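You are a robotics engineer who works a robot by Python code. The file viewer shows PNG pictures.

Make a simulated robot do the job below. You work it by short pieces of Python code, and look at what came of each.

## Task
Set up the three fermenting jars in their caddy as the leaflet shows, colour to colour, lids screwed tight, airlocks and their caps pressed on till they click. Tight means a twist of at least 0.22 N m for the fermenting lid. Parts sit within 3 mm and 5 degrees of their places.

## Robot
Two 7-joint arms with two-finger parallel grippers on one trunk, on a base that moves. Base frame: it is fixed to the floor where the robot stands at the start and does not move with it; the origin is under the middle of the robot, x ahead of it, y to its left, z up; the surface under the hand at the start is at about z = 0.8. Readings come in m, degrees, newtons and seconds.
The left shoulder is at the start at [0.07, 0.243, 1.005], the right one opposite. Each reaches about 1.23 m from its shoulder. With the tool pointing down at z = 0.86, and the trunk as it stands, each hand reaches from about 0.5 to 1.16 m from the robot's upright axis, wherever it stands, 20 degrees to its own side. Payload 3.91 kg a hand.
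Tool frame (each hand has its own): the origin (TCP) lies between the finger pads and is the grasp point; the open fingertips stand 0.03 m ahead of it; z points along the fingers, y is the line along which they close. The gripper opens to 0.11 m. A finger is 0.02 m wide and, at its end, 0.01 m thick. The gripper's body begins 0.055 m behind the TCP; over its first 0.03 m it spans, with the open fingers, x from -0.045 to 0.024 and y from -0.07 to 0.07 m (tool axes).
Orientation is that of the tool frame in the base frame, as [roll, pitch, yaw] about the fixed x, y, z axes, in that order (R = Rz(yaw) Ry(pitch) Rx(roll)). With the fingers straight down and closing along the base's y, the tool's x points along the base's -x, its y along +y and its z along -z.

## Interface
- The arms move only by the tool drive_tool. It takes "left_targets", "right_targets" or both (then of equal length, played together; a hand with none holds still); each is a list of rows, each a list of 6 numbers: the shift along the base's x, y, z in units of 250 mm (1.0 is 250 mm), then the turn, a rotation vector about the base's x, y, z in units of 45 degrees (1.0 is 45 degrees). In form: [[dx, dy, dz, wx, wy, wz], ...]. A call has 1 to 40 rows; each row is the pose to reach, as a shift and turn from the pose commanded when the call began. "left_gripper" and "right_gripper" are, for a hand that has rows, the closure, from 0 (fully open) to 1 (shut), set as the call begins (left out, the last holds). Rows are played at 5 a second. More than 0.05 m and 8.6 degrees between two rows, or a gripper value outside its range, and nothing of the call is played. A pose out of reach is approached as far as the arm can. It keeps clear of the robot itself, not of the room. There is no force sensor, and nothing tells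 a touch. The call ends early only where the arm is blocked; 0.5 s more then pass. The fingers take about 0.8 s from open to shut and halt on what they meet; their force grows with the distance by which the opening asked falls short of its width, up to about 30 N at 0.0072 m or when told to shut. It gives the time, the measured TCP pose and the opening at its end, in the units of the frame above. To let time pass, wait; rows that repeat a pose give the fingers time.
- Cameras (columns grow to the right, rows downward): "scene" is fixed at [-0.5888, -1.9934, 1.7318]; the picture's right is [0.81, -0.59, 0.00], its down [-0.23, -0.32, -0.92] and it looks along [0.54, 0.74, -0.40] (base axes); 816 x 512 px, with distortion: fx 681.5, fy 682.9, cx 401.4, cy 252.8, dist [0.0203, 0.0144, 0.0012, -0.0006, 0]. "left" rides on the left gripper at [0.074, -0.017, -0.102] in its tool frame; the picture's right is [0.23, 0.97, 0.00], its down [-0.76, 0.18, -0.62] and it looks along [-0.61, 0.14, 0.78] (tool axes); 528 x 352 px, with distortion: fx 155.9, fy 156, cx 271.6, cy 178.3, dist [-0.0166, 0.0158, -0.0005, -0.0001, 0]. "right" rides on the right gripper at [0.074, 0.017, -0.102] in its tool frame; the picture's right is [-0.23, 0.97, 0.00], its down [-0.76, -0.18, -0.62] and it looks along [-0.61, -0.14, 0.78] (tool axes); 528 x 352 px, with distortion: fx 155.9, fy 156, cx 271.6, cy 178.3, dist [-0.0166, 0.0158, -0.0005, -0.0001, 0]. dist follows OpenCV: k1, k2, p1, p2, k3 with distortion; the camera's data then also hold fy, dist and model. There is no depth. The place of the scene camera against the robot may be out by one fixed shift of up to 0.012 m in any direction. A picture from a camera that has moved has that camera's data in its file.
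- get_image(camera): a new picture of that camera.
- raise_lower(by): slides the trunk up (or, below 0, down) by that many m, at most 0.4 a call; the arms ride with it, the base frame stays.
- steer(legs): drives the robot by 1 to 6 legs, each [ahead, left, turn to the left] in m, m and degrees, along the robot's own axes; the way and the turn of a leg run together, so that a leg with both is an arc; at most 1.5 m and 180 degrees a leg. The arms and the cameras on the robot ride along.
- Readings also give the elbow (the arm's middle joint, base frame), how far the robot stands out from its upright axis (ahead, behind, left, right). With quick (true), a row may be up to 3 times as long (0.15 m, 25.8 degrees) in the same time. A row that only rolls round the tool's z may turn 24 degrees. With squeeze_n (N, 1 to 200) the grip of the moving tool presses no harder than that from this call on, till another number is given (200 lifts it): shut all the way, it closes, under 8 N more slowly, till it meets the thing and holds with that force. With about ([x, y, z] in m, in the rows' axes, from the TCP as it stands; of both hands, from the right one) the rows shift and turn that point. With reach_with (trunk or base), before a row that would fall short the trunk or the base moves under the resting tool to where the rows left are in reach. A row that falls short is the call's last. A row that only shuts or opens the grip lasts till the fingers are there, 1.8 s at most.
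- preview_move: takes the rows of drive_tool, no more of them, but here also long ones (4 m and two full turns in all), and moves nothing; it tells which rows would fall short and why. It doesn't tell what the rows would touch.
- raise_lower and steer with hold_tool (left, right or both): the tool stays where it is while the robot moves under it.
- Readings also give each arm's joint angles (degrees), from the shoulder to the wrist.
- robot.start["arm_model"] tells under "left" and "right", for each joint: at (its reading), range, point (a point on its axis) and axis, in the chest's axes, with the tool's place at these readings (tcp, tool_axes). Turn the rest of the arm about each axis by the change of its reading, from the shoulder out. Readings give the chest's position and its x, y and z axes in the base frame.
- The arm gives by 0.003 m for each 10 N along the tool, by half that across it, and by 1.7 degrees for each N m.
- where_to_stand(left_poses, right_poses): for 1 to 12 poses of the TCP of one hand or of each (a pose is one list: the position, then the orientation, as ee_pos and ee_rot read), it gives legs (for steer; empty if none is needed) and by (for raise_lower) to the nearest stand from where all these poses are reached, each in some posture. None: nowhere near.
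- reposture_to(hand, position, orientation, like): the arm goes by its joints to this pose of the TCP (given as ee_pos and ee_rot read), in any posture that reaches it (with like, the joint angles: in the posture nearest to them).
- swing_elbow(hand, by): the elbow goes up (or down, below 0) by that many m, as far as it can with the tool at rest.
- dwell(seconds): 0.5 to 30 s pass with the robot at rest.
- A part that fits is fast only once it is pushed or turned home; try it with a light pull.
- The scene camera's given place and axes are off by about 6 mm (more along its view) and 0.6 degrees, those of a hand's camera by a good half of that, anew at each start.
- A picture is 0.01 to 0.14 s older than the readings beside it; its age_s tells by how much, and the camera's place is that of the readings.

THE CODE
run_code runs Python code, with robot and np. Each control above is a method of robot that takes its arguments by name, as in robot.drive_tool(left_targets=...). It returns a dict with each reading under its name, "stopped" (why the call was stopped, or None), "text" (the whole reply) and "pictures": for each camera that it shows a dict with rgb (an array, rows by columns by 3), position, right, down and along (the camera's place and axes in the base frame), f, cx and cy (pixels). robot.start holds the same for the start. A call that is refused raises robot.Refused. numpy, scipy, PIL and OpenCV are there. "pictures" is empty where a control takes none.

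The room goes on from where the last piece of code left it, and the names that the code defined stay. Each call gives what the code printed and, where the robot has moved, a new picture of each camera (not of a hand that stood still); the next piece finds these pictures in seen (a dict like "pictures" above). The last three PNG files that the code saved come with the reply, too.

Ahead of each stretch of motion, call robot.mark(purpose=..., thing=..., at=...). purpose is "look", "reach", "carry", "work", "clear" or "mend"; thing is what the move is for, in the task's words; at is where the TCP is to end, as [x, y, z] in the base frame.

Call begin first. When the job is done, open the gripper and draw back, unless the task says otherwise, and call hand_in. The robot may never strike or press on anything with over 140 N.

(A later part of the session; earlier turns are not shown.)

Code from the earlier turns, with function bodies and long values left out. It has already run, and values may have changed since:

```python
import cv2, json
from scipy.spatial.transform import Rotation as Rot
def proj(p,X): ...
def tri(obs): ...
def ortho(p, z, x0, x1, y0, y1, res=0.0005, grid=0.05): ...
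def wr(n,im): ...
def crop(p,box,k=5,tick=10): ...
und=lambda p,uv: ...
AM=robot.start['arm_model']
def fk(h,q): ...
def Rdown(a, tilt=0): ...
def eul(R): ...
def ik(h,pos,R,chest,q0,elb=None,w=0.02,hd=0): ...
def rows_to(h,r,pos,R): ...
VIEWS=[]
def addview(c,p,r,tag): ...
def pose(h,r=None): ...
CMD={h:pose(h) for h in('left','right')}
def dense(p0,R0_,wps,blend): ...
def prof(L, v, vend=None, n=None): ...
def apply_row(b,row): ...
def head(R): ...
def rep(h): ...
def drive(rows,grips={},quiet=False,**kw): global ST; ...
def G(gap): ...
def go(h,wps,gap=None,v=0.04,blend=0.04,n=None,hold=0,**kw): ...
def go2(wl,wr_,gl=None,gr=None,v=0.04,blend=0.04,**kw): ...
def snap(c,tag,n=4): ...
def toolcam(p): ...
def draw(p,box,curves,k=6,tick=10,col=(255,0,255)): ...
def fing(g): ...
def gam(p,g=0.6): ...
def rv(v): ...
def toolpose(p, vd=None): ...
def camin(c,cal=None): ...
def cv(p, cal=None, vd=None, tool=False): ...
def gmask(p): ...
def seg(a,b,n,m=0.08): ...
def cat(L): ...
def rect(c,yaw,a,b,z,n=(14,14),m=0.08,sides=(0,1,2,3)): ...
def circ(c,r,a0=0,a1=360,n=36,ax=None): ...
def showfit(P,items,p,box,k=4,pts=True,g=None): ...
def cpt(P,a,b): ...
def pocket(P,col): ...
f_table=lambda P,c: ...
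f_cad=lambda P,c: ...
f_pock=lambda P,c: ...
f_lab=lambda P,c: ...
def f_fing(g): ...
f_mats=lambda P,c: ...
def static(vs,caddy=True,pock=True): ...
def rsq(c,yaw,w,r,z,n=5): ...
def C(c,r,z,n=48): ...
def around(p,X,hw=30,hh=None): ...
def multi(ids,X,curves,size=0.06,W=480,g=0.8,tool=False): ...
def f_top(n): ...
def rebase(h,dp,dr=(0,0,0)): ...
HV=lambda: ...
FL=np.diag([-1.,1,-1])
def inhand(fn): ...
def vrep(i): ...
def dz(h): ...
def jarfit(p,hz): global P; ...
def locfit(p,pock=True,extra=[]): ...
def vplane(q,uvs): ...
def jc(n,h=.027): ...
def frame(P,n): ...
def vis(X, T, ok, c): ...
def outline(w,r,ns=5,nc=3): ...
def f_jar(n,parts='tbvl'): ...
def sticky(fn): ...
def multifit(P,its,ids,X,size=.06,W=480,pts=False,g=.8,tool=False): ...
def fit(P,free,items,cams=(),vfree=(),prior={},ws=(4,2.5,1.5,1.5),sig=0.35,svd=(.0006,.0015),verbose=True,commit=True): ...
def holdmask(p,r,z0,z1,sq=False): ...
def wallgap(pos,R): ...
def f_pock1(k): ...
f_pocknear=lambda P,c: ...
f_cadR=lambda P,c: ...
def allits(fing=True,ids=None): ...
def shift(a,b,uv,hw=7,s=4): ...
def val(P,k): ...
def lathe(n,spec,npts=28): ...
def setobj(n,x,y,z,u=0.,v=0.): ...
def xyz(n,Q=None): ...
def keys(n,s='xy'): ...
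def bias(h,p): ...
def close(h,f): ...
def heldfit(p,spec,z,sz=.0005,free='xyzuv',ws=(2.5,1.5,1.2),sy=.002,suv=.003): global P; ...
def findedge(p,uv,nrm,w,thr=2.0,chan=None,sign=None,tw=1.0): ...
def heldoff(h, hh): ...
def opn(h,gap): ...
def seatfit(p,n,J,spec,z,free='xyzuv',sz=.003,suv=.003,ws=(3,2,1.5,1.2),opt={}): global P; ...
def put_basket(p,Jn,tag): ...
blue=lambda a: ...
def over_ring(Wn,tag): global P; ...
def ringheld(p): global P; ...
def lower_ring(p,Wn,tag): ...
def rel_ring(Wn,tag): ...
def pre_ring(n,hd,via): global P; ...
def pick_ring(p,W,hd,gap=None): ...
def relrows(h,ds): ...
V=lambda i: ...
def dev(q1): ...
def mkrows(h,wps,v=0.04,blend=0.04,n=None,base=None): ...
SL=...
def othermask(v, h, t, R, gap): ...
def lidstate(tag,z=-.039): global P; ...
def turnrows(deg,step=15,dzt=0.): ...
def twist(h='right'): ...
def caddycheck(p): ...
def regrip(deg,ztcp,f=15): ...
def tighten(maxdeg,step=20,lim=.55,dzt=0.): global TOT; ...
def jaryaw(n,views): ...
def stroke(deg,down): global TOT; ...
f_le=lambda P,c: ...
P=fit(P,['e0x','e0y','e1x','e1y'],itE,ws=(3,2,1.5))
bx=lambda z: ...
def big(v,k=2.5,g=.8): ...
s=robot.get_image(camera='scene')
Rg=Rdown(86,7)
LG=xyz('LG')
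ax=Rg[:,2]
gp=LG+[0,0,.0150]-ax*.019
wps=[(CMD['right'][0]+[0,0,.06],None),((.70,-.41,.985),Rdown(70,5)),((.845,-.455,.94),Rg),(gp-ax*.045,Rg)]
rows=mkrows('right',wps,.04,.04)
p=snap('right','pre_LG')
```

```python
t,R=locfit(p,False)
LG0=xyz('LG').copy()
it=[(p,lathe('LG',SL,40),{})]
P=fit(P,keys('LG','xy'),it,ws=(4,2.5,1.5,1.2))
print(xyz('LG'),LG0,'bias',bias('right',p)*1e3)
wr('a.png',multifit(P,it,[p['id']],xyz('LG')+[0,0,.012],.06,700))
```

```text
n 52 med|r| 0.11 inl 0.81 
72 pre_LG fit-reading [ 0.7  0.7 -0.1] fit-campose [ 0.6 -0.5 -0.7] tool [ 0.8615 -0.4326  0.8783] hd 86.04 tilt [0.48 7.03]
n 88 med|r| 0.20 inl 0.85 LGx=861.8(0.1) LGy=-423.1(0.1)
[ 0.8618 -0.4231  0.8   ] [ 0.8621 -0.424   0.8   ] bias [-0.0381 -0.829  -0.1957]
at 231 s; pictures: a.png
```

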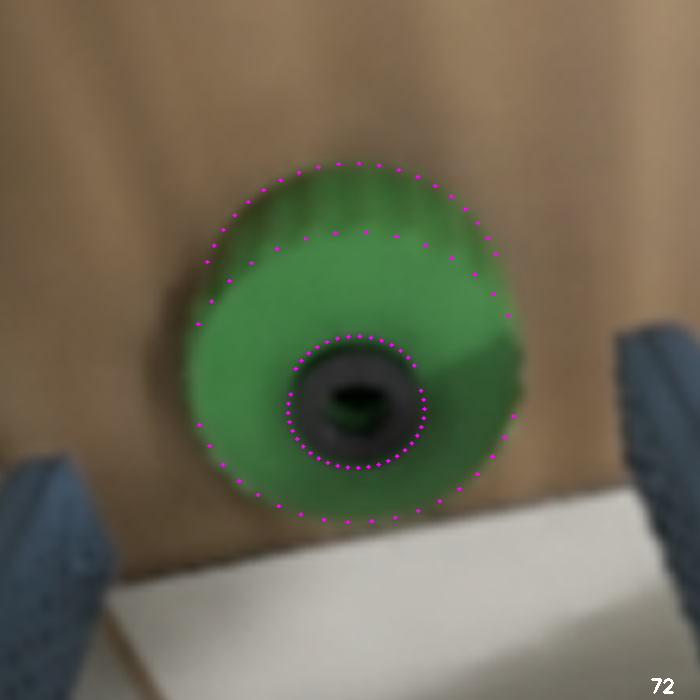

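```python
LG=xyz('LG');gp=LG+[0,0,.0148]-ax*.019-bias('right',p)
robot.mark(purpose='reach',thing='green lid',at=[float(x) for x in gp])
go('right',[(gp,Rg)],v=.025)
close('right',24)
p=snap('right','grip_LG')
holdmask(p,.033,-.04,-.005);t,R=locfit(p,False)
# lid in the hand: level in the world
Rl=FL@R.T;upl=Rl@np.array([0,0,1.]);o=Rl@(LG-t);print('lid in hand',o,upl)
setobj('h',*o,u=float(upl[0]/10),v=float(upl[1]/10));it=[(p,inhand(lathe('h',SL,40)),{'tool':True})]
P=fit(P,keys('h','xyzuv'),it,ws=(3,2,1.5,1.2),prior={'hu':(upl[0]/10,.001),'hv':(upl[1]/10,.001),'hz':(o[2],.001)})
H0={k:P[k] for k in keys('h','xyzuv')};print(H0)
wr('a.png',multifit(P,it,[p['id']],FL@xyz('h'),.07,700,tool=True))
JG=xyz('WG')[:2];Rj=Rdown(255,7)
off=Rj@(FL@xyz('h'));tg=np.r_[JG,.919]-off;print(tg)
wps=[(CMD['right'][0]-ax*.09,Rg),((.72,-.42,.975),Rdown(120,7)),(tg+[.02,-.02,.022],Rdown(245,7)),(tg,Rj)]
rows=mkrows('right',wps,.04,.04);print(len(rows));print(robot.preview_move(right_targets=rows)['text'])
```

```text
right t 232.7 p [ 0.8615 -0.4251  0.8346] hd 86.00 zax [0.0104 0.1232] gap 0.0761 | meas-cmd mm [-0.1 -0.5  0.7] deg [ 0.09 -0.11 -0.01] | q [ 83.  18. -92.  66.  90. -77. -39.] el [ 0.49 -0.79  1.09] 
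right t 234.1 p [ 0.8623 -0.4251  0.8342] hd 86.00 zax [0.0066 0.12  ] gap 0.0557 | meas-cmd mm [ 0.7 -0.5  0.3] deg [-0.09  0.11  0.01] | q [ 83.  18. -92.  66.  90. -77. -39.] el [ 0.49 -0.8   1.09] 
n 39 med|r| 0.15 inl 0.85 
73 grip_LG fit-reading [-0.5  0.7 -0.6] fit-campose [ 0.7 -0.3  1. ] tool [ 0.8618 -0.4244  0.8336] hd 85.98 tilt [0.38 6.91]
lid in hand [-0.0028  0.0001 -0.0335] [0.1208 0.0019 0.9927]
n 78 med|r| 0.13 inl 0.86 hx=-2.6(0.2) hy=0.3(0.2) hz=-33.0(0.3) hu=7.3(0.4)deg hv=0.0(0.4)deg
{'hx': np.float64(-0.002575216987198805), 'hy': np.float64(0.0002735690115158038), 'hz': np.float64(-0.03299511199148197), 'hu': np.float64(0.012812867774951739), 'hv': np.float64(2.4035035662219562e-05)}
[ 0.4464 -0.2048  0.9521]
29
every row is in reach
at 234 s; pictures: scene, right, a.png
```

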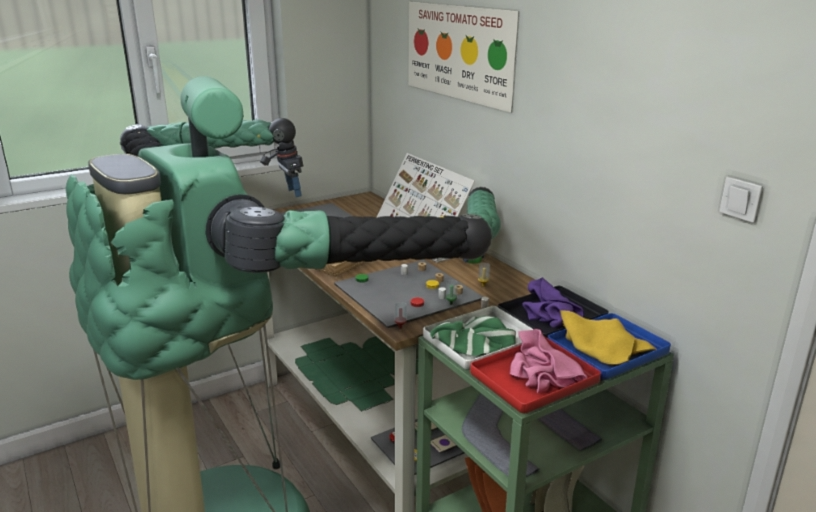

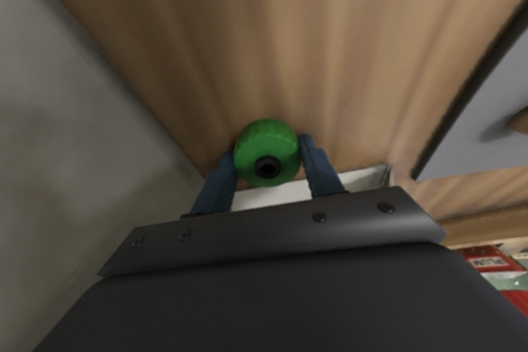

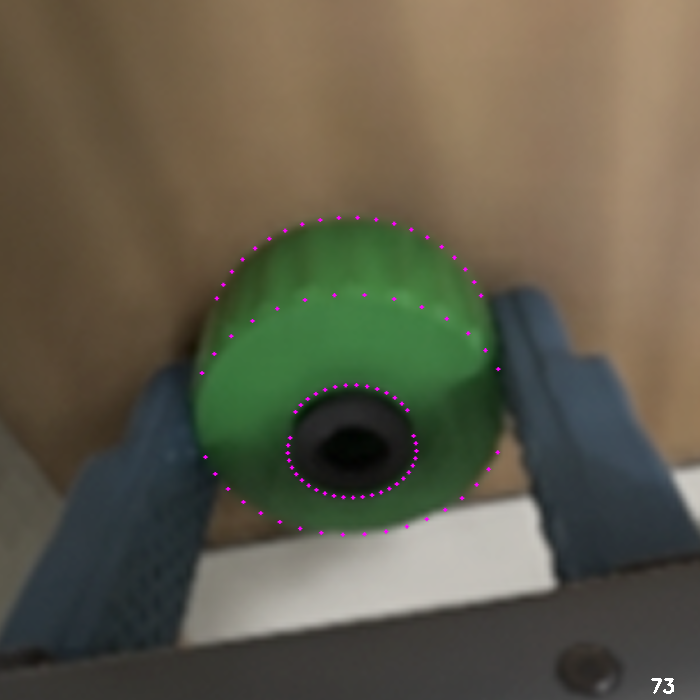

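```python
wps=[(CMD['right'][0]-ax*.085+[0,-.008,0],Rg),((.745,-.445,.965),Rdown(92,7)),(tg+[.02,-.02,.022],Rdown(245,7)),(tg,Rj)]
robot.mark(purpose='carry',thing='green lid',at=[float(x) for x in tg+[0,0,-.027]])
go('right',wps,v=.04,blend=.04)
def lidstate2(tag):
    global P
    p=snap('right',tag);holdmask(p,.033,-.04,-.005);t,R=locfit(p,False)
    P.update(H0);it=[(p,inhand(lathe('h',SL,40)),{'tool':True})]
    P=fit(P,keys('h','xyzuv'),it,ws=(3,2,1.5,1.2),prior={'hu':(H0['hu'],.004),'hv':(0,.004),'hz':(H0['hz'],.004)})
    o=t+R@(FL@xyz('h'));print('lid base',o,'axis',R@FL@frame(P,'h')[1][:,2],'true-cmd mm',np.round((t-CMD['right'][0])*1e3,1));return p,it,o
p,it,o=lidstate2('pre_LGJ');print('jar',JG,xyz('JG') if 'JGx' in P else None,xyz('GG') if 'GGx' in P else None)
wr('a.png',np.hstack([multifit(P,it,[p['id']],FL@xyz('h'),.07,600,tool=True),multi([p['id']],np.r_[JG,.9],[C(JG,.024,.908)],.07,600)]))
```

```text
right t 240.7 p [ 0.4457 -0.2044  0.952 ] hd -105.10 zax [-0.0326 -0.121 ] gap 0.0552 | meas-cmd mm [-0.7  0.4 -0.1] deg [-0.19  0.05 -0.1 ] | q [  90.    6.  -91.  108.   92.  -95. -153.] el [ 0.51 -0.68  1.16] 
n 71 med|r| 0.11 inl 0.99 
74 pre_LGJ fit-reading [0.4 0.5 0.4] fit-campose [-0.7  1.1  0.6] tool [ 0.4461 -0.2039  0.9524] hd -105.07 tilt [-1.82 -7.04]
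n 46 med|r| 0.64 inl 0.46 hx=-5.1(0.4) hy=1.0(0.4) hz=-29.3(0.7) hu=7.0(0.5)deg hv=-0.5(0.8)deg
lid base [ 0.4475 -0.2028  0.9227] axis [-0.0091  0.0079  0.9999] true-cmd mm [-0.3  1.   0.4]
jar [ 0.4463 -0.2063] [ 0.4463 -0.2066  0.8123] [ 0.4465 -0.2053  0.9045]
at 241 s; pictures: scene, right, a.png
```

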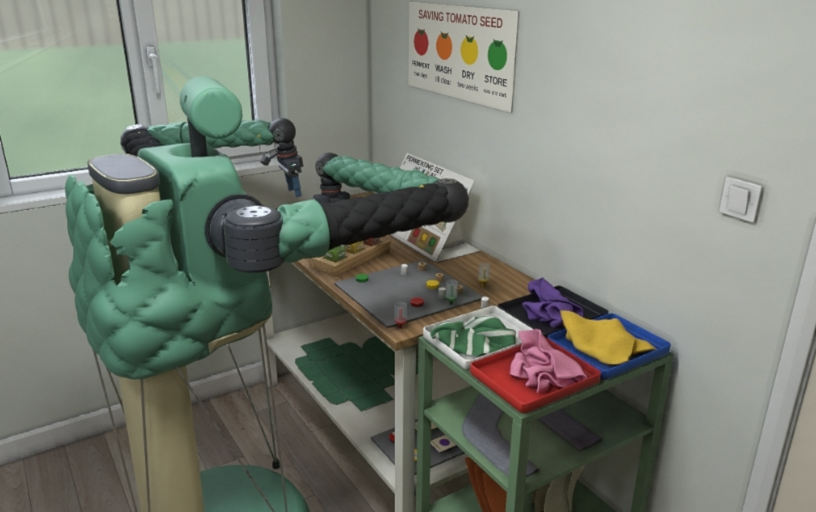

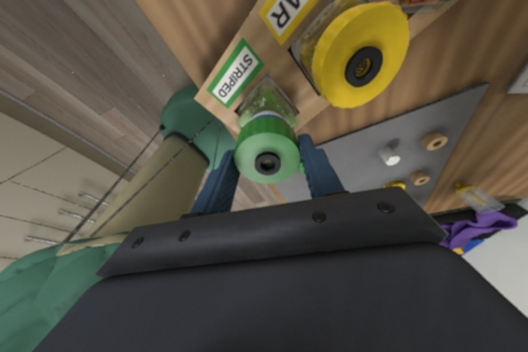

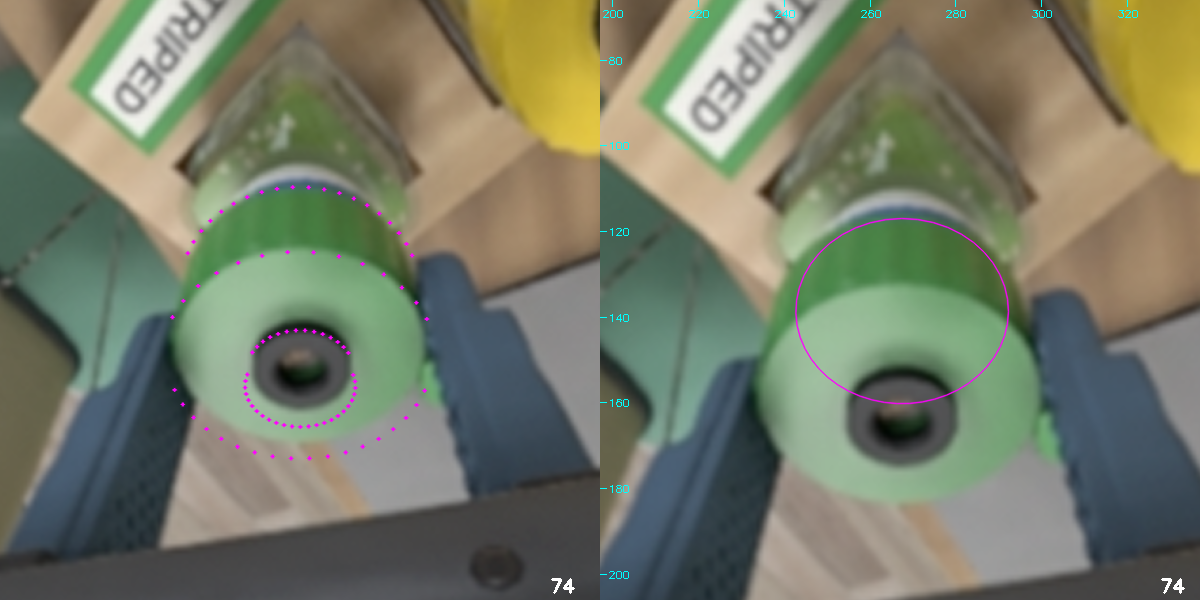

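```python
t,R=toolpose(p)
for z0,u0 in((-.038,7),(-.037,11),(-.038,3),(-.036,15)):
    Q=dict(P);Q.update(H0);Q['hz']=z0;Q['hu']=np.radians(u0)/10
    Q=fit(Q,keys('h','xyzuv'),it,ws=(3,2,1.5,1.2),prior={'hu':(Q['hu'],.01),'hv':(0,.004),'hz':(z0,.004)})
    print('  base',t+R@(FL@np.array([Q['hx'],Q['hy'],Q['hz']])),'axis',R@FL@frame(Q,'h')[1][:,2])
    if u0==7: Q7=Q
P=Q7
pl=snap('left','side_LG')
wr('a.png',np.hstack([multifit(P,it,[p['id']],FL@xyz('h'),.07,600,tool=True),multi([pl['id']],np.r_[JG,.92],[C(JG,.024,.908)],.07,600)]))
```

```text
n 82 med|r| 0.25 inl 0.87 hx=-3.1(0.3) hy=0.1(0.3) hz=-38.3(0.4) hu=8.4(0.5)deg hv=0.2(0.6)deg
  base [ 0.4458 -0.2056  0.9141] axis [-0.0029 -0.0185  0.9998]
n 82 med|r| 0.26 inl 0.85 hx=-3.1(0.3) hy=0.0(0.3) hz=-38.3(0.4) hu=8.7(0.5)deg hv=0.2(0.6)deg
  base [ 0.4457 -0.2056  0.914 ] axis [-0.0048 -0.0242  0.9997]
n 82 med|r| 0.22 inl 0.78 hx=-3.1(0.3) hy=0.0(0.3) hz=-38.3(0.4) hu=8.0(0.5)deg hv=0.3(0.6)deg
  base [ 0.4457 -0.2057  0.9141] axis [ 0.0003 -0.0122  0.9999]
n 69 med|r| 0.71 inl 0.46 hx=-4.3(0.4) hy=0.4(0.3) hz=-36.7(0.6) hu=14.9(0.6)deg hv=-0.9(0.7)deg
  base [ 0.4464 -0.2044  0.9155] axis [-0.0513 -0.1226  0.9911]
at 241 s; pictures: a.png
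```

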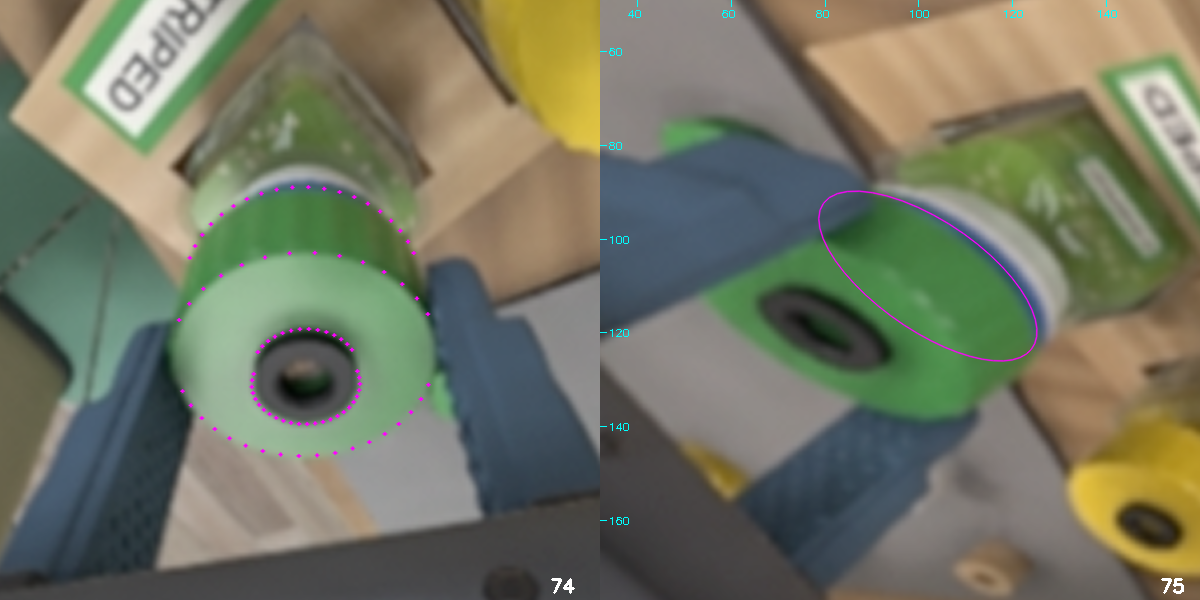

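```python
om=othermask(pl,'right',t,R,.0552)
m0=gmask(pl);pl['_m']=m0|om
locfit(pl,False)
setobj('TG',.4458,-.2056,.9141)
its=[(p,lathe('TG',SL,40),{'nomask':True}),(pl,lathe('TG',SL,40),{})]
P=fit(P,keys('TG','xyzuv'),its,ws=(2.5,2,1.5,1.2),prior={'TGu':(0,.004),'TGv':(0,.004)})
wr('a.png',multifit(P,its,[p['id'],pl['id']],xyz('TG')+[0,0,.01],.06,600))
```

```text
n 187 med|r| 0.12 inl 0.87 
75 side_LG fit-reading [-0.6 -0.8 -0. ] fit-campose [-0.5  0.9  0.2] tool [0.4295 0.0304 1.0301] hd -9.93 tilt [ 7.91 -1.5 ]
n 155 med|r| 0.22 inl 0.87 TGx=445.5(0.2) TGy=-206.3(0.2) TGz=913.4(0.2) TGu=-0.6(0.4)deg TGv=-0.7(0.4)deg
at 241 s; pictures: a.png
```

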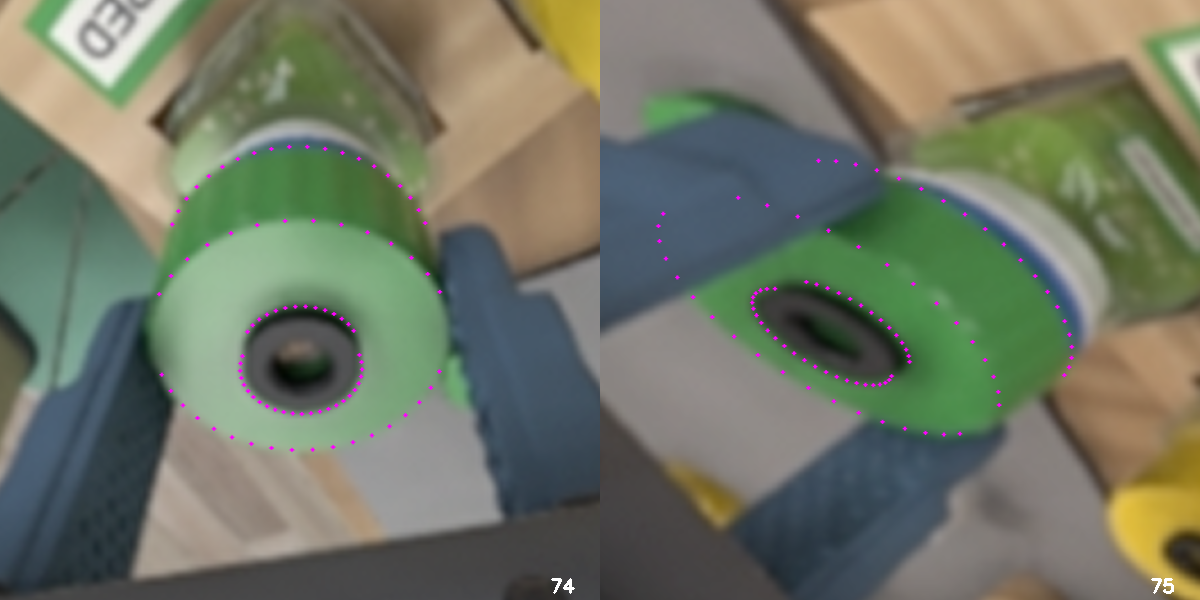

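```python
o=xyz('TG');b=t-CMD['right'][0]
dR=Rot.from_rotvec(np.radians([-.8,.5,0])).as_matrix()
rel=dR@(t-o);Rn=dR@CMD['right'][1]
tg1=np.r_[JG,.9105]+rel-b;tg2=np.r_[JG,.8955]+rel-b
robot.mark(purpose='carry',thing='green lid',at=[float(x) for x in tg2])
go('right',[(tg1,Rn),(tg2,Rn)],v=.008,blend=.002)
H0.update(hz=-.038,hx=-.0031,hu=np.radians(8.)/10)
p,it,o=lidstate2('lidG1');print('dz',dz('right'))
wr('a.png',multifit(P,it,[p['id']],FL@xyz('h'),.07,600,tool=True))
```

```text
right t 242.8 p [ 0.4469 -0.205   0.9339] hd -105.10 zax [-0.0409 -0.1313] gap 0.0552 | meas-cmd mm [-0.6 -0.7 -0.2] deg [ 0.01  0.02 -0.14] | q [  88.    6.  -92.  108.   91.  -95. -153.] el [ 0.51 -0.68  1.14] 
n 70 med|r| 0.11 inl 0.96 
76 lidG1 fit-reading [0.4 1.6 0.5] fit-campose [-1.2  1.4  0.2] tool [ 0.4473 -0.2034  0.9344] hd -104.98 tilt [-2.36 -7.57]
n 81 med|r| 0.15 inl 0.89 hx=-3.9(0.3) hy=0.1(0.3) hz=-37.9(0.4) hu=12.8(0.4)deg hv=-0.2(0.6)deg
lid base [ 0.4469 -0.2048  0.8963] axis [-0.0207 -0.082   0.9964] true-cmd mm [-0.1  0.9  0.3]
dz -0.16874306447567378
at 243 s; pictures: scene, right, a.png
```

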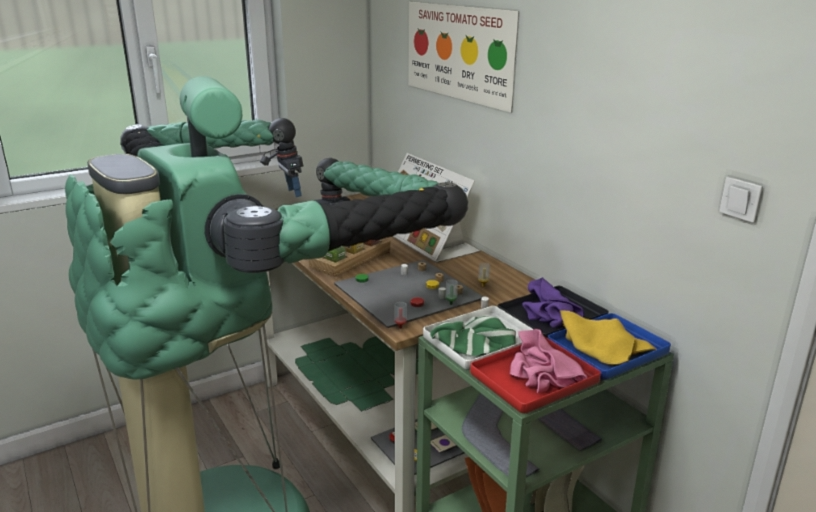

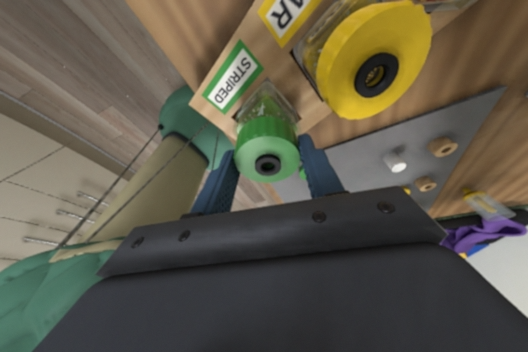

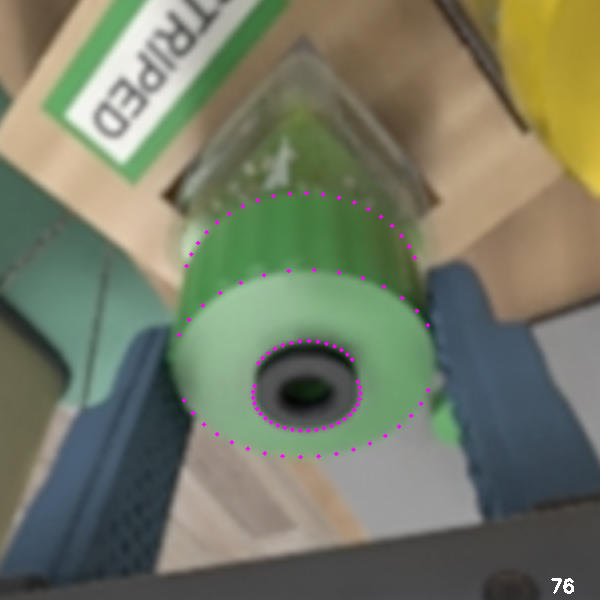

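```python
t,R=toolpose(p)
pl=snap('left','side_LG2');pl['_m']=gmask(pl)|othermask(pl,'right',t,R,.0552);locfit(pl,False)
setobj('TG',*o,u=-.002,v=-.008)
its=[(p,lathe('TG',SL,40),{'nomask':True}),(pl,lathe('TG',SL,40),{})]
P=fit(P,keys('TG','xyzuv'),its,ws=(2.5,2,1.5,1.2),prior={'TGu':(0,.01),'TGv':(0,.01)})
wr('a.png',multifit(P,its,[p['id'],pl['id']],xyz('TG')+[0,0,.0],.06,700))
```

```text
n 174 med|r| 0.12 inl 0.91 
77 side_LG2 fit-reading [-0.6 -0.9  0. ] fit-campose [-0.4  0.8  0.2] tool [0.4293 0.0303 1.0302] hd -9.92 tilt [ 7.91 -1.48]
n 154 med|r| 0.17 inl 0.92 TGx=446.9(0.2) TGy=-204.9(0.2) TGz=896.2(0.2) TGu=-1.7(0.4)deg TGv=-4.9(0.3)deg
at 243 s; pictures: a.png
```

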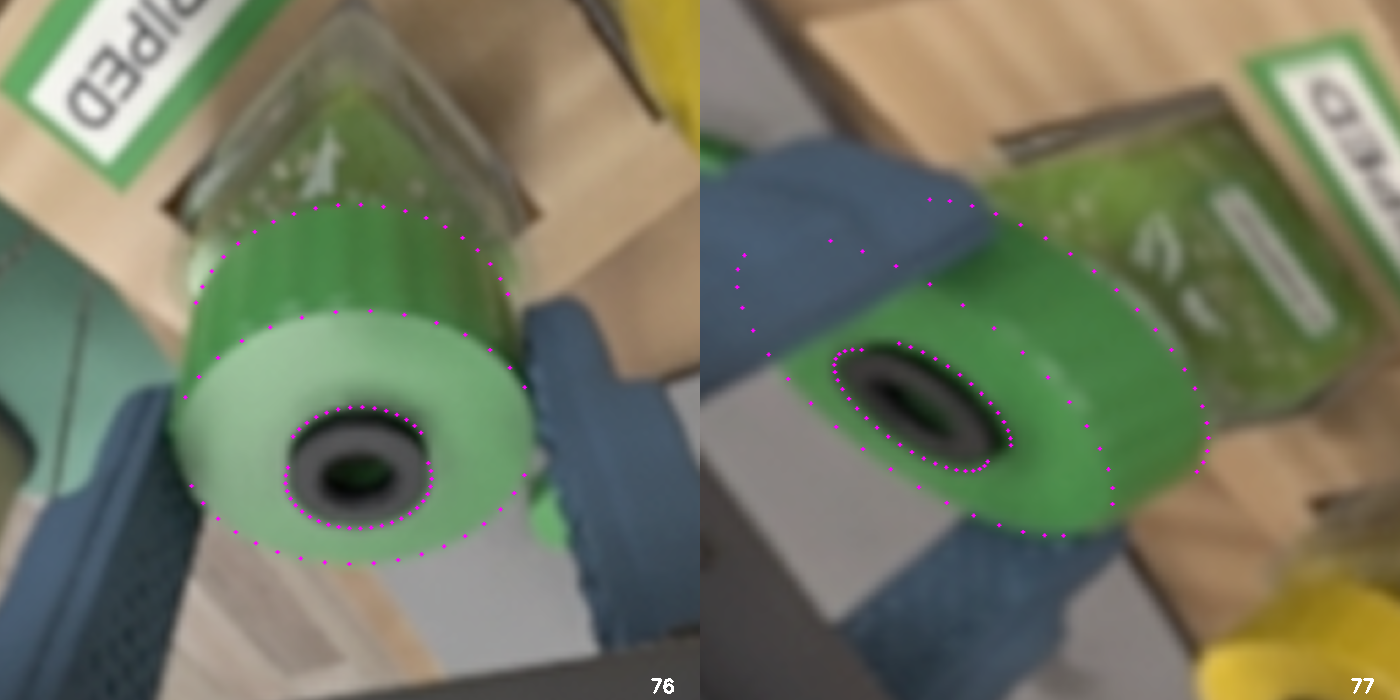

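```python
for i in (47,49,50,51,52,65,66,67,68):
    v=VIEWS[i];tt,RR=toolpose(v);best=None
    for z0 in(-.039,-.035,-.031):
        Q=dict(P);Q.update(hx=0.,hy=0.,hz=z0,hu=0.,hv=0.)
        it_=[(v,inhand(lathe('h',SL,40)),{'tool':True})]
        Q=fit(Q,keys('h','xyzuv'),it_,ws=(3,2,1.5,1.2),prior={'hu':(0,.01),'hv':(0,.004),'hz':(z0,.004)},verbose=False)
        r_=np.concatenate([np.abs(ob[-1]).ravel() for ob in fit.obs]) if False else None
        print(i,v['tag'],'z0',z0,'h',np.round([Q['hx']*1e3,Q['hy']*1e3,Q['hz']*1e3],1),'uv',np.round(np.degrees([Q['hu']*10,Q['hv']*10]),1),'base',tt+RR@(FL@np.array([Q['hx'],Q['hy'],Q['hz']])),'hd %.0f'%head(RR))
```

```text
47 pre_LYJ z0 -0.039 h [ -0.4  -0.1 -38.4] uv [0.7 0.5] base [ 0.5317 -0.1828  0.9136] hd -110
47 pre_LYJ z0 -0.035 h [ -0.3  -0.1 -38.5] uv [0.8 0.4] base [ 0.5317 -0.1828  0.9135] hd -110
47 pre_LYJ z0 -0.031 h [ -2.9   0.8 -28.7] uv [ 0.3 -0.3] base [ 0.5334 -0.1807  0.9233] hd -110
49 lid1 z0 -0.039 h [ -0.3   0.2 -38.5] uv [ 0.5 -0.2] base [ 0.5328 -0.1827  0.9001] hd -110
49 lid1 z0 -0.035 h [ -0.3   0.3 -38.5] uv [ 0.8 -0.3] base [ 0.5328 -0.1826  0.9   ] hd -110
49 lid1 z0 -0.031 h [ -3.4   1.3 -27.5] uv [0.2 0. ] base [ 0.5348 -0.1802  0.911 ] hd -110
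50 lid2 z0 -0.039 h [ -0.2   0.2 -38.6] uv [ 0.3 -0.2] base [ 0.5315 -0.1826  0.8944] hd -110
50 lid2 z0 -0.035 h [ -0.2   0.2 -38.6] uv [ 0.5 -0.2] base [ 0.5316 -0.1826  0.8943] hd -110
50 lid2 z0 -0.031 h [ -3.4   1.3 -26.7] uv [-0.5  0. ] base [ 0.5336 -0.18    0.9063] hd -110
51 lid3 z0 -0.039 h [ -0.2   0.4 -38.2] uv [-0.4 -0.5] base [ 0.5324 -0.1834  0.8938] hd 160
51 lid3 z0 -0.035 h [ -0.1   0.4 -38.7] uv [ 0.6 -0.8] base [ 0.5323 -0.1834  0.8933] hd 160
51 lid3 z0 -0.031 h [ -3.1   1.7 -28.4] uv [ 0.5 -1.8] base [ 0.5347 -0.1856  0.9037] hd 160
52 lid4 z0 -0.039 h [ -0.3   0.2 -38.2] uv [0.1 0. ] base [ 0.5307 -0.1826  0.8925] hd 30
52 lid4 z0 -0.035 h [ -0.3   0.2 -38.2] uv [0.2 0.1] base [ 0.5307 -0.1826  0.8925] hd 30
52 lid4 z0 -0.031 h [ -3.2   1.2 -28.2] uv [ 0.6 -1. ] base [ 0.5278 -0.1831  0.9025] hd 30
65 pre_LRJ z0 -0.039 h [  0.7  -0.3 -39.5] uv [-0.2  0.4] base [ 0.6157 -0.1602  0.9126] hd -122
65 pre_LRJ z0 -0.035 h [  0.2   0.1 -33.1] uv [ 0.1 -0.1] base [ 0.6163 -0.16    0.9191] hd -122
65 pre_LRJ z0 -0.031 h [  0.3   0.1 -33.2] uv [ 0.3 -0.1] base [ 0.6162 -0.16    0.9189] hd -122
66 lidR1 z0 -0.039 h [  2.2  -0.9 -40.1] uv [-2.1  1.1] base [ 0.6139 -0.1615  0.8872] hd -122
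66 lidR1 z0 -0.035 h [ -0.3   0.  -32.5] uv [1.1 0. ] base [ 0.6161 -0.1598  0.8948] hd -122
66 lidR1 z0 -0.031 h [ -0.4   0.  -32.4] uv [1.1 0. ] base [ 0.6161 -0.1598  0.8949] hd -122
67 lidR2 z0 -0.039 h [  3.   -0.7 -40.7] uv [-6.1  1.8] base [ 0.615  -0.1636  0.8828] hd -78
67 lidR2 z0 -0.035 h [ -0.4   0.1 -32.1] uv [0.8 0.2] base [ 0.6151 -0.1602  0.8913] hd -78
67 lidR2 z0 -0.031 h [ -0.4   0.1 -32.1] uv [0.8 0.1] base [ 0.6151 -0.1602  0.8914] hd -78
68 lidR3 z0 -0.039 h [ -0.9   0.2 -32.4] uv [-0.  -0.1] base [ 0.6147 -0.16    0.8888] hd -7
68 lidR3 z0 -0.035 h [ -0.9   0.1 -32.5] uv [ 0.1 -0.1] base [ 0.6148 -0.1601  0.8887] hd -7
68 lidR3 z0 -0.031 h [ -0.9   0.2 -32.4] uv [ 0.1 -0.2] base [ 0.6148 -0.1601  0.8887] hd -7
at 243 s; pictures: none, as the robot has not moved
```

```python
print(xyz('JG'),P['JG_yaw'])
for ids in((74,75),(76,77)):
    its=[(VIEWS[i],f_jar('JG','tl'),{}) for i in ids]
    for i in ids:
        v=VIEWS[i]
        if v['cam']=='left':
            m=np.zeros(v['rgb'].shape[:2],np.uint8);zb=.913 if i==75 else .896
            B=np.vstack([C((.4465,-.2055),.029,z) for z in(zb-.002,zb+.027)]);cv2.fillConvexPoly(m,cv2.convexHull(np.round(proj(cv(v),B)).astype(np.int32)),1);v['_m0']=v.get('_m0',v['_m'].copy());v['_m']=v['_m0']|m
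    Q=fit(P,['JGx','JGy','JG_yaw'],its,ws=(2.5,2,1.5,1.2))
    wr('a%d.png'%ids[0],multifit(Q,its,ids,np.r_[JG,.87],.06,700))
    VIEWS[ids[1]]['_m']=VIEWS[ids[1]]['_m0']
print({k:round(v,4) for k,v in P.items() if k[0] in 'jgl' and isinstance(v,float)})
```

```text
[ 0.4463 -0.2066  0.8123] 15.313565521906199
n 48 med|r| 0.28 inl 0.79 JGx=446.2(0.3) JGy=-205.8(0.2) JG_yaw=14.68(0.81)
n 38 med|r| 0.34 inl 0.68 JGx=445.9(0.4) JGy=-205.5(0.2) JG_yaw=14.10(1.11)
{'la': np.float64(0.0661), 'lb': np.float64(0.0251), 'lo': np.float64(0.0378), 'jgx': np.float64(0.6559), 'jgy': np.float64(0.0686), 'jg_yaw': np.float64(26.0448), 'jgz': np.float64(0.862), 'jw': np.float64(0.0512), 'jyx': np.float64(0.5142), 'jyy': np.float64(-0.0154), 'jy_yaw': np.float64(16.9795), 'jyz': np.float64(0.8554), 'jrx': np.float64(0.6342), 'jry': np.float64(0.3913), 'jr_yaw': np.float64(21.5982), 'jrz': np.float64(0.8601), 'jrr': np.float64(0.0101), 'jh': np.float64(0.0581), 'jb': np.float64(0.0065), 'jlw': np.float64(0.0297), 'jl0': np.float64(0.042), 'jl1': np.float64(0.0521), 'jlx': np.float64(0.029), 'gro': np.float64(0.024), 'gri': np.float64(0.0191), 'grh': 0.0043, 'lr': np.float64(0.0277), 'lh': np.float64(0.0252), 'lgr': np.float64(0.011), 'lgh': np.float64(0.0298), 'lhr': 0.0055, 'lrt': np.float64(0.0267)}
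at 243 s; pictures: a74.png, a76.png
```

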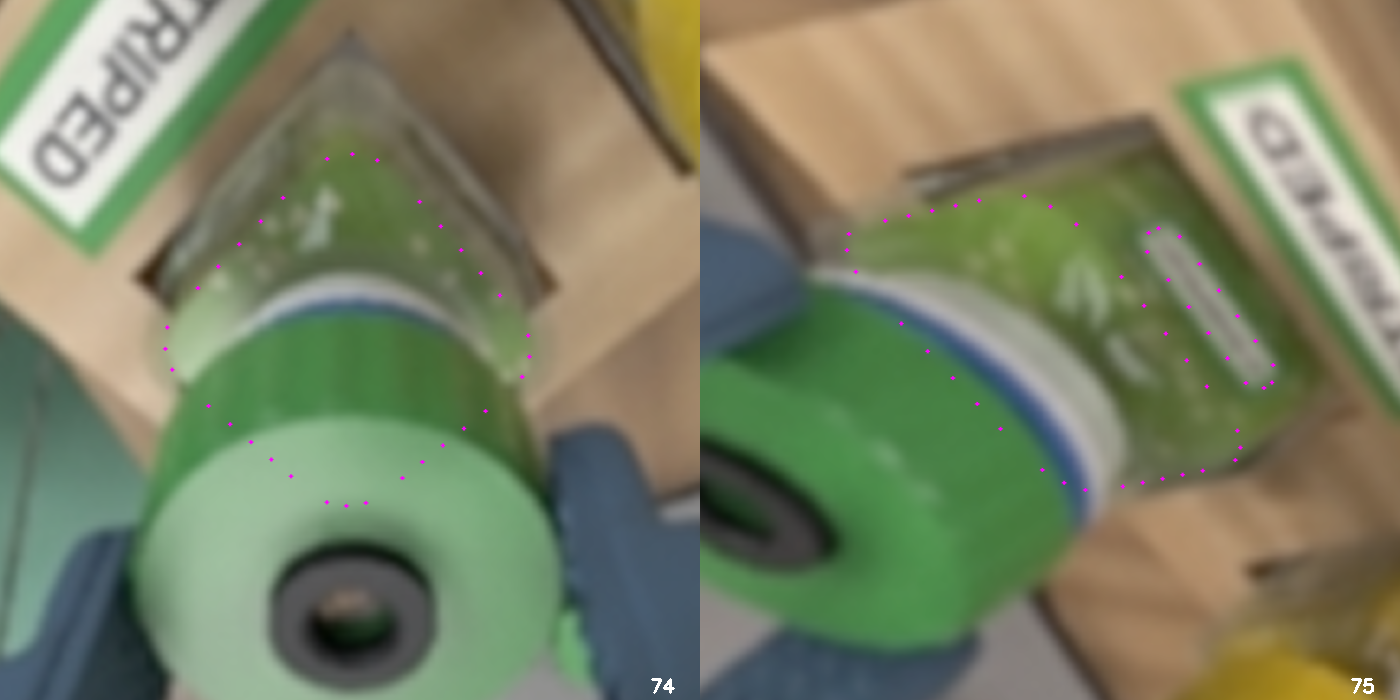

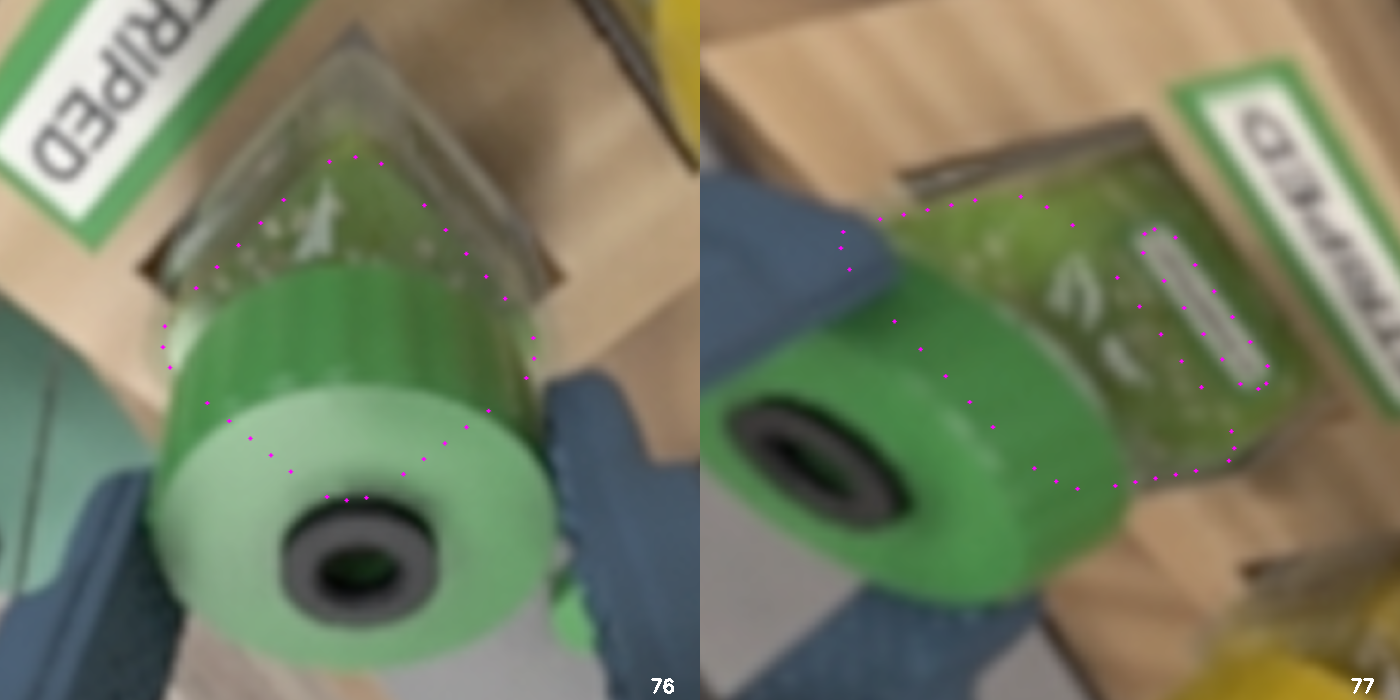

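```python
robot.mark(purpose='work',thing='green lid',at=[float(x) for x in CMD['right'][0]+[0,0,-.004]])
go('right',[(CMD['right'][0]+[0,0,-.004],None)],n=2,squeeze_n=18)
H0.update(hz=-.0365,hx=-.0031,hu=np.radians(10.)/10)
p,it,o=lidstate2('lidG2');print('dz',dz('right'))
t,R=toolpose(p)
pl=snap('left','side_LG3');pl['_m']=gmask(pl)|othermask(pl,'right',t,R,.0552);locfit(pl,False)
setobj('TG',*o,u=0,v=-.003)
its=[(p,lathe('TG',SL,40),{'nomask':True}),(pl,lathe('TG',SL,40),{})]
P=fit(P,keys('TG','xyzuv'),its,ws=(3,2,1.5,1.2),prior={'TGu':(0,.01),'TGv':(0,.01)})
wr('a.png',multifit(P,its,[p['id'],pl['id']],xyz('TG')+[0,0,.0],.06,700))
```

```text
right t 243.8 p [ 0.4479 -0.2027  0.9321] hd -104.90 zax [-0.0468 -0.1351] gap 0.0555 | meas-cmd mm [0.4 1.6 2. ] deg [-0.21  0.38  0.02] | q [  88.    6.  -92.  107.   91.  -95. -153.] el [ 0.51 -0.68  1.14] 
n 69 med|r| 0.12 inl 0.96 
78 lidG2 fit-reading [0.3 0.  0. ] fit-campose [-1.6  0.2  0.3] tool [ 0.4482 -0.2027  0.9321] hd -104.97 tilt [-2.65 -7.86]
n 81 med|r| 0.23 inl 0.94 hx=-3.3(0.3) hy=0.3(0.3) hz=-37.6(0.4) hu=10.0(0.4)deg hv=-0.5(0.6)deg
lid base [ 0.4476 -0.2048  0.8945] axis [-0.0074 -0.0284  0.9996] true-cmd mm [0.8 1.6 2.1]
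dz 2.031256935524417
n 173 med|r| 0.13 inl 0.90 
79 side_LG3 fit-reading [-0.6 -0.9 -0. ] fit-campose [-0.5  0.8  0.2] tool [0.4294 0.0304 1.0299] hd -9.92 tilt [ 7.89 -1.49]
n 154 med|r| 0.18 inl 0.88 TGx=447.3(0.2) TGy=-205.2(0.2) TGz=894.0(0.2) TGu=-0.6(0.5)deg TGv=-1.4(0.4)deg
at 244 s; pictures: scene, a.png
```

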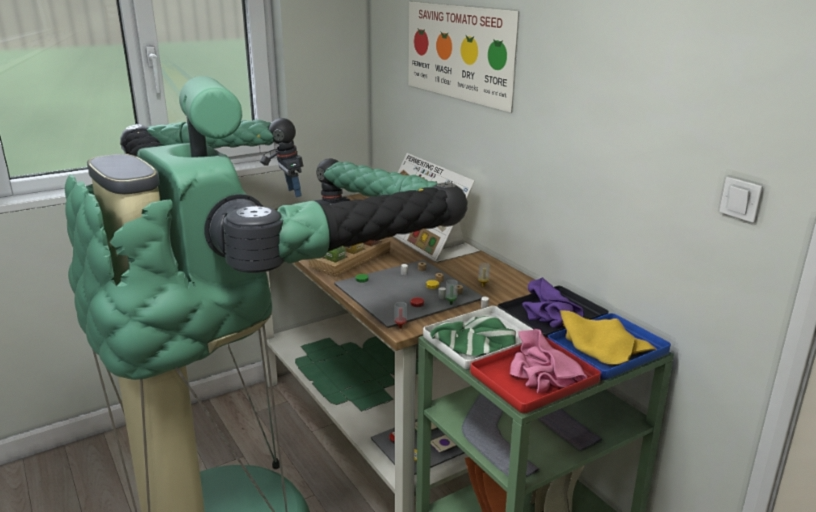

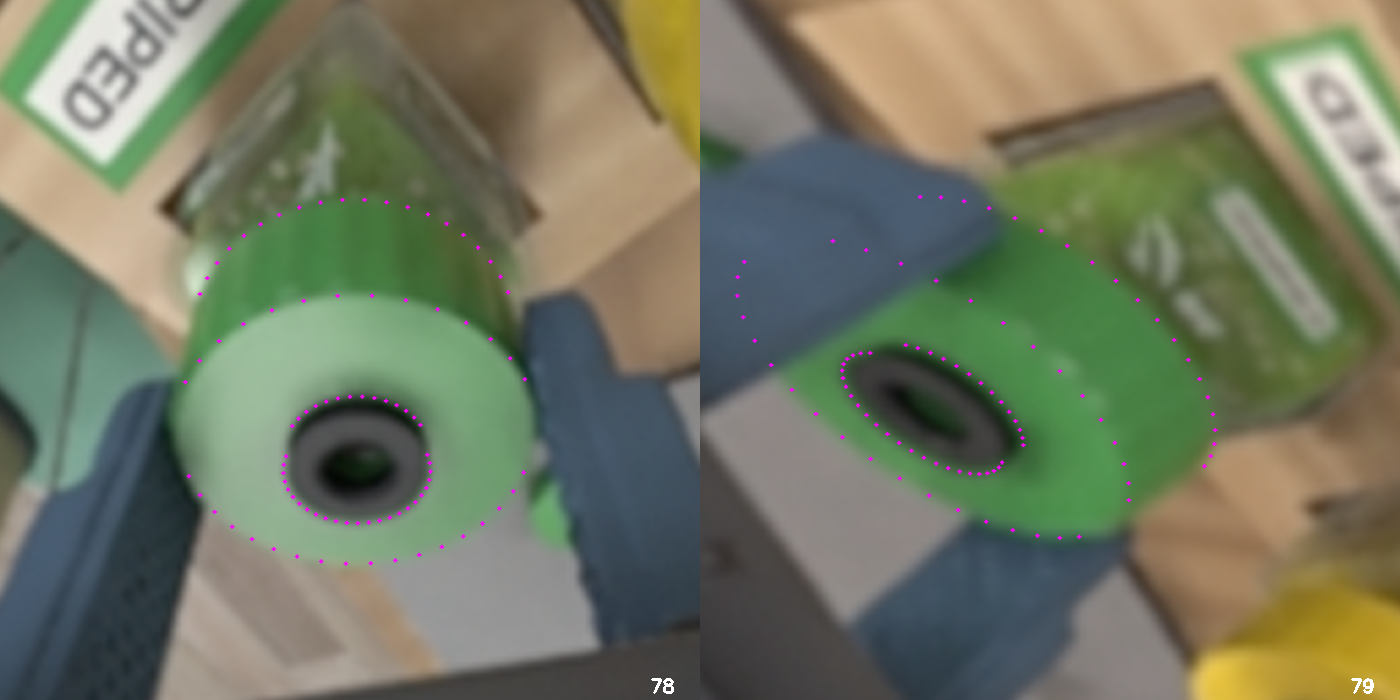

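```python
c=np.array([.4463,-.2069,0]);r0=CMD['right'][0]-c;r0[2]=0
deg=300;rows=[]
for u in prof(0,1,n=39):
    d=Rot.from_euler('z',-deg*u,degrees=True).apply(r0)-r0;d[2]=-.0008*min(1,u*20)-.0033*u
    rows.append([float(x) for x in d/.25]+[0.,0.,float(-deg*u/45)])
print(np.abs(np.diff([r[5] for r in rows])).max()*45)
tx=robot.preview_move(right_targets=rows)['text'];print(tx)
if 'every row' in tx:
    robot.mark(purpose='work',thing='green lid',at=[float(x) for x in apply_row(CMD['right'],rows[-1])[0]])
    drive({'right':rows});TOT=300
    H0.update(hz=-.0372,hx=-.0031,hu=np.radians(8.5)/10)
    p,it,o=lidstate2('lidG3');print('dz',dz('right'),'twist',twist())
    wr('a.png',multifit(P,it,[p['id']],FL@xyz('h'),.07,600,tool=True))
```

```text
8.023340627279385
every row is in reach
right t 251.9 p [ 0.4456 -0.2047  0.9301] hd -44.70 zax [ 0.094  -0.1029] gap 0.0553 | meas-cmd mm [ 0.9 -0.1  4.1] deg [-0.15  0.02  0.25] | q [  83.    6.  -88.  111.   80. -101.  149.] el [ 0.51 -0.68  1.09] 
n 79 med|r| 0.15 inl 0.89 
80 lidG3 fit-reading [-0.2 -0.7 -1.4] fit-campose [-0.3 -0.   1.3] tool [ 0.4454 -0.2054  0.9287] hd -44.64 tilt [ 5.39 -5.87]
n 81 med|r| 0.14 inl 0.93 hx=-3.1(0.3) hy=0.3(0.2) hz=-37.5(0.4) hu=8.8(0.5)deg hv=-0.7(0.6)deg
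lid base [ 0.4469 -0.2068  0.8912] axis [ 0.0068 -0.0141  0.9999] true-cmd mm [ 0.7 -0.7  2.8]
dz 4.131256935524408 twist 0.24707675783228128
at 252 s; pictures: scene, right, a.png
```

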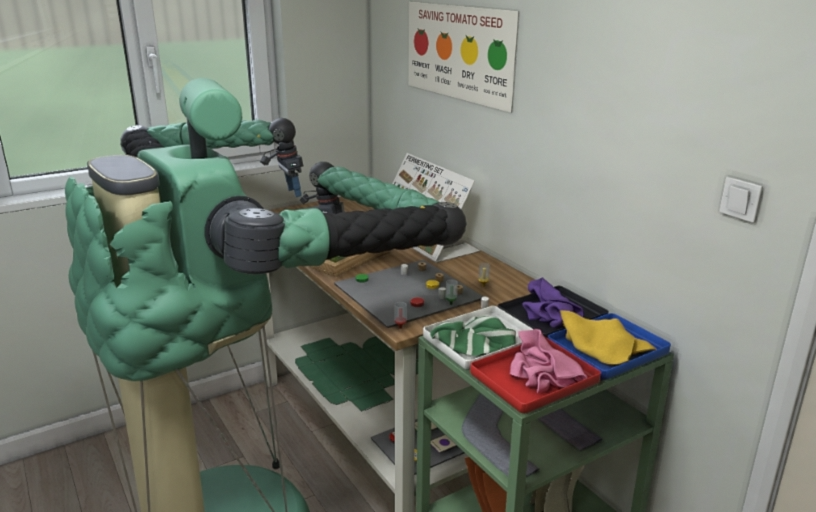

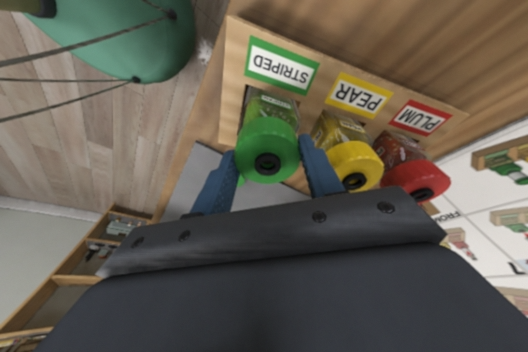

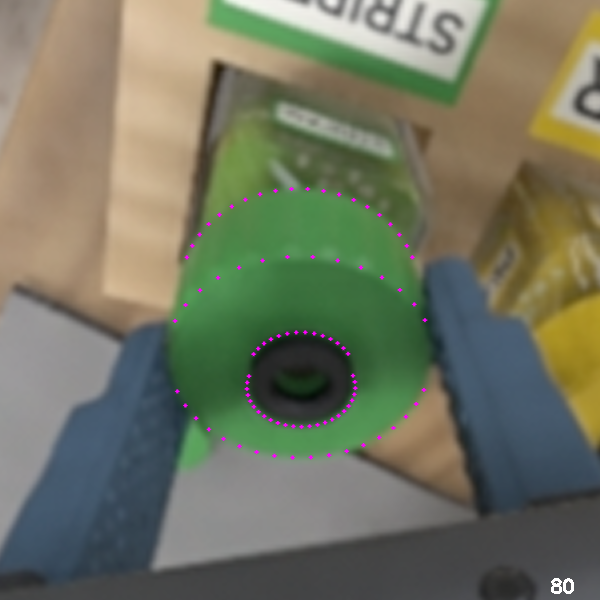

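```python
robot.mark(purpose='work',thing='green lid',at=[.4463,-.2066,.921])
opn('right',.068)
p0,R0=CMD['right'];h0=head(R0);tg=np.array([.4463,-.2066,.9240])
def rel(p0,R0,seq):
    rows=[];prev=np.zeros(3)
    for pp,RR in seq:
        w=np.degrees(Rot.from_matrix(RR@R0.T).as_rotvec());m=np.linalg.norm(w)
        if m>1e-6:
            alt=w*(m-360)/m
            if np.linalg.norm(alt-prev)<np.linalg.norm(w-prev): w=alt
        prev=w;rows.append([float(x) for x in np.r_[(np.array(pp)-p0)/.25,w/45]])
    return rows
top=np.r_[tg[:2],.927]
seq=[(top,Rdown(h0))]+[(top,Rdown(h0+305*u)) for u in prof(0,1,n=16)]+[(tg,Rdown(h0+305))]
drive({'right':rel(p0,R0,seq)})
close('right',15)
stroke(220,-.003)
p,it,o=lidstate('lidG4',-.032);print('dz',dz('right'),'twist',twist())
```

```text
right t 256.9 p [ 0.4476 -0.208   0.9239] hd -99.90 zax [-0.0052  0.0009] gap 0.0682 | meas-cmd mm [ 1.3 -1.4 -0.1] deg [0.05 0.3  0.06] | q [  88.    9.  -92.  111.   87.  -88. -158.] el [ 0.51 -0.71  1.14] 
right t 258.0 p [ 0.4461 -0.2056  0.9239] hd -99.90 zax [ 0.0011 -0.0037] gap 0.0561 | meas-cmd mm [-0.2  1.  -0.1] deg [-0.21 -0.06  0.06] | q [  88.    9.  -92.  111.   87.  -88. -158.] el [ 0.51 -0.71  1.14] 
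right t 261.4 p [ 0.4462 -0.2065  0.9218] hd 40.20 zax [-0.0049  0.0004] gap 0.0561 | meas-cmd mm [-0.1  0.1  0.8] deg [0.02 0.28 0.16] | q [ 82.   9. -88. 111.  83. -94.  62.] el [ 0.51 -0.7   1.09] 
n 114 med|r| 0.17 inl 0.88 
81 lidG4 fit-reading [ 0.  -0.1 -0.5] fit-campose [0.7 0.8 0. ] tool [ 0.4462 -0.2066  0.9213] hd 40.33 tilt [-0.38 -0.02]
n 77 med|r| 0.09 inl 0.94 hx=-0.4(0.2) hy=0.1(0.3) hz=-32.7(0.3) hu=0.9(0.4)deg hv=0.1(0.6)deg
lid base [ 0.4456 -0.2067  0.8886] true-cmd mm [-0.1  0.   0.3] twist deg 0.29
dz 0.7999999999999119 twist 0.16352852263370368
at 261 s; pictures: scene, right
```

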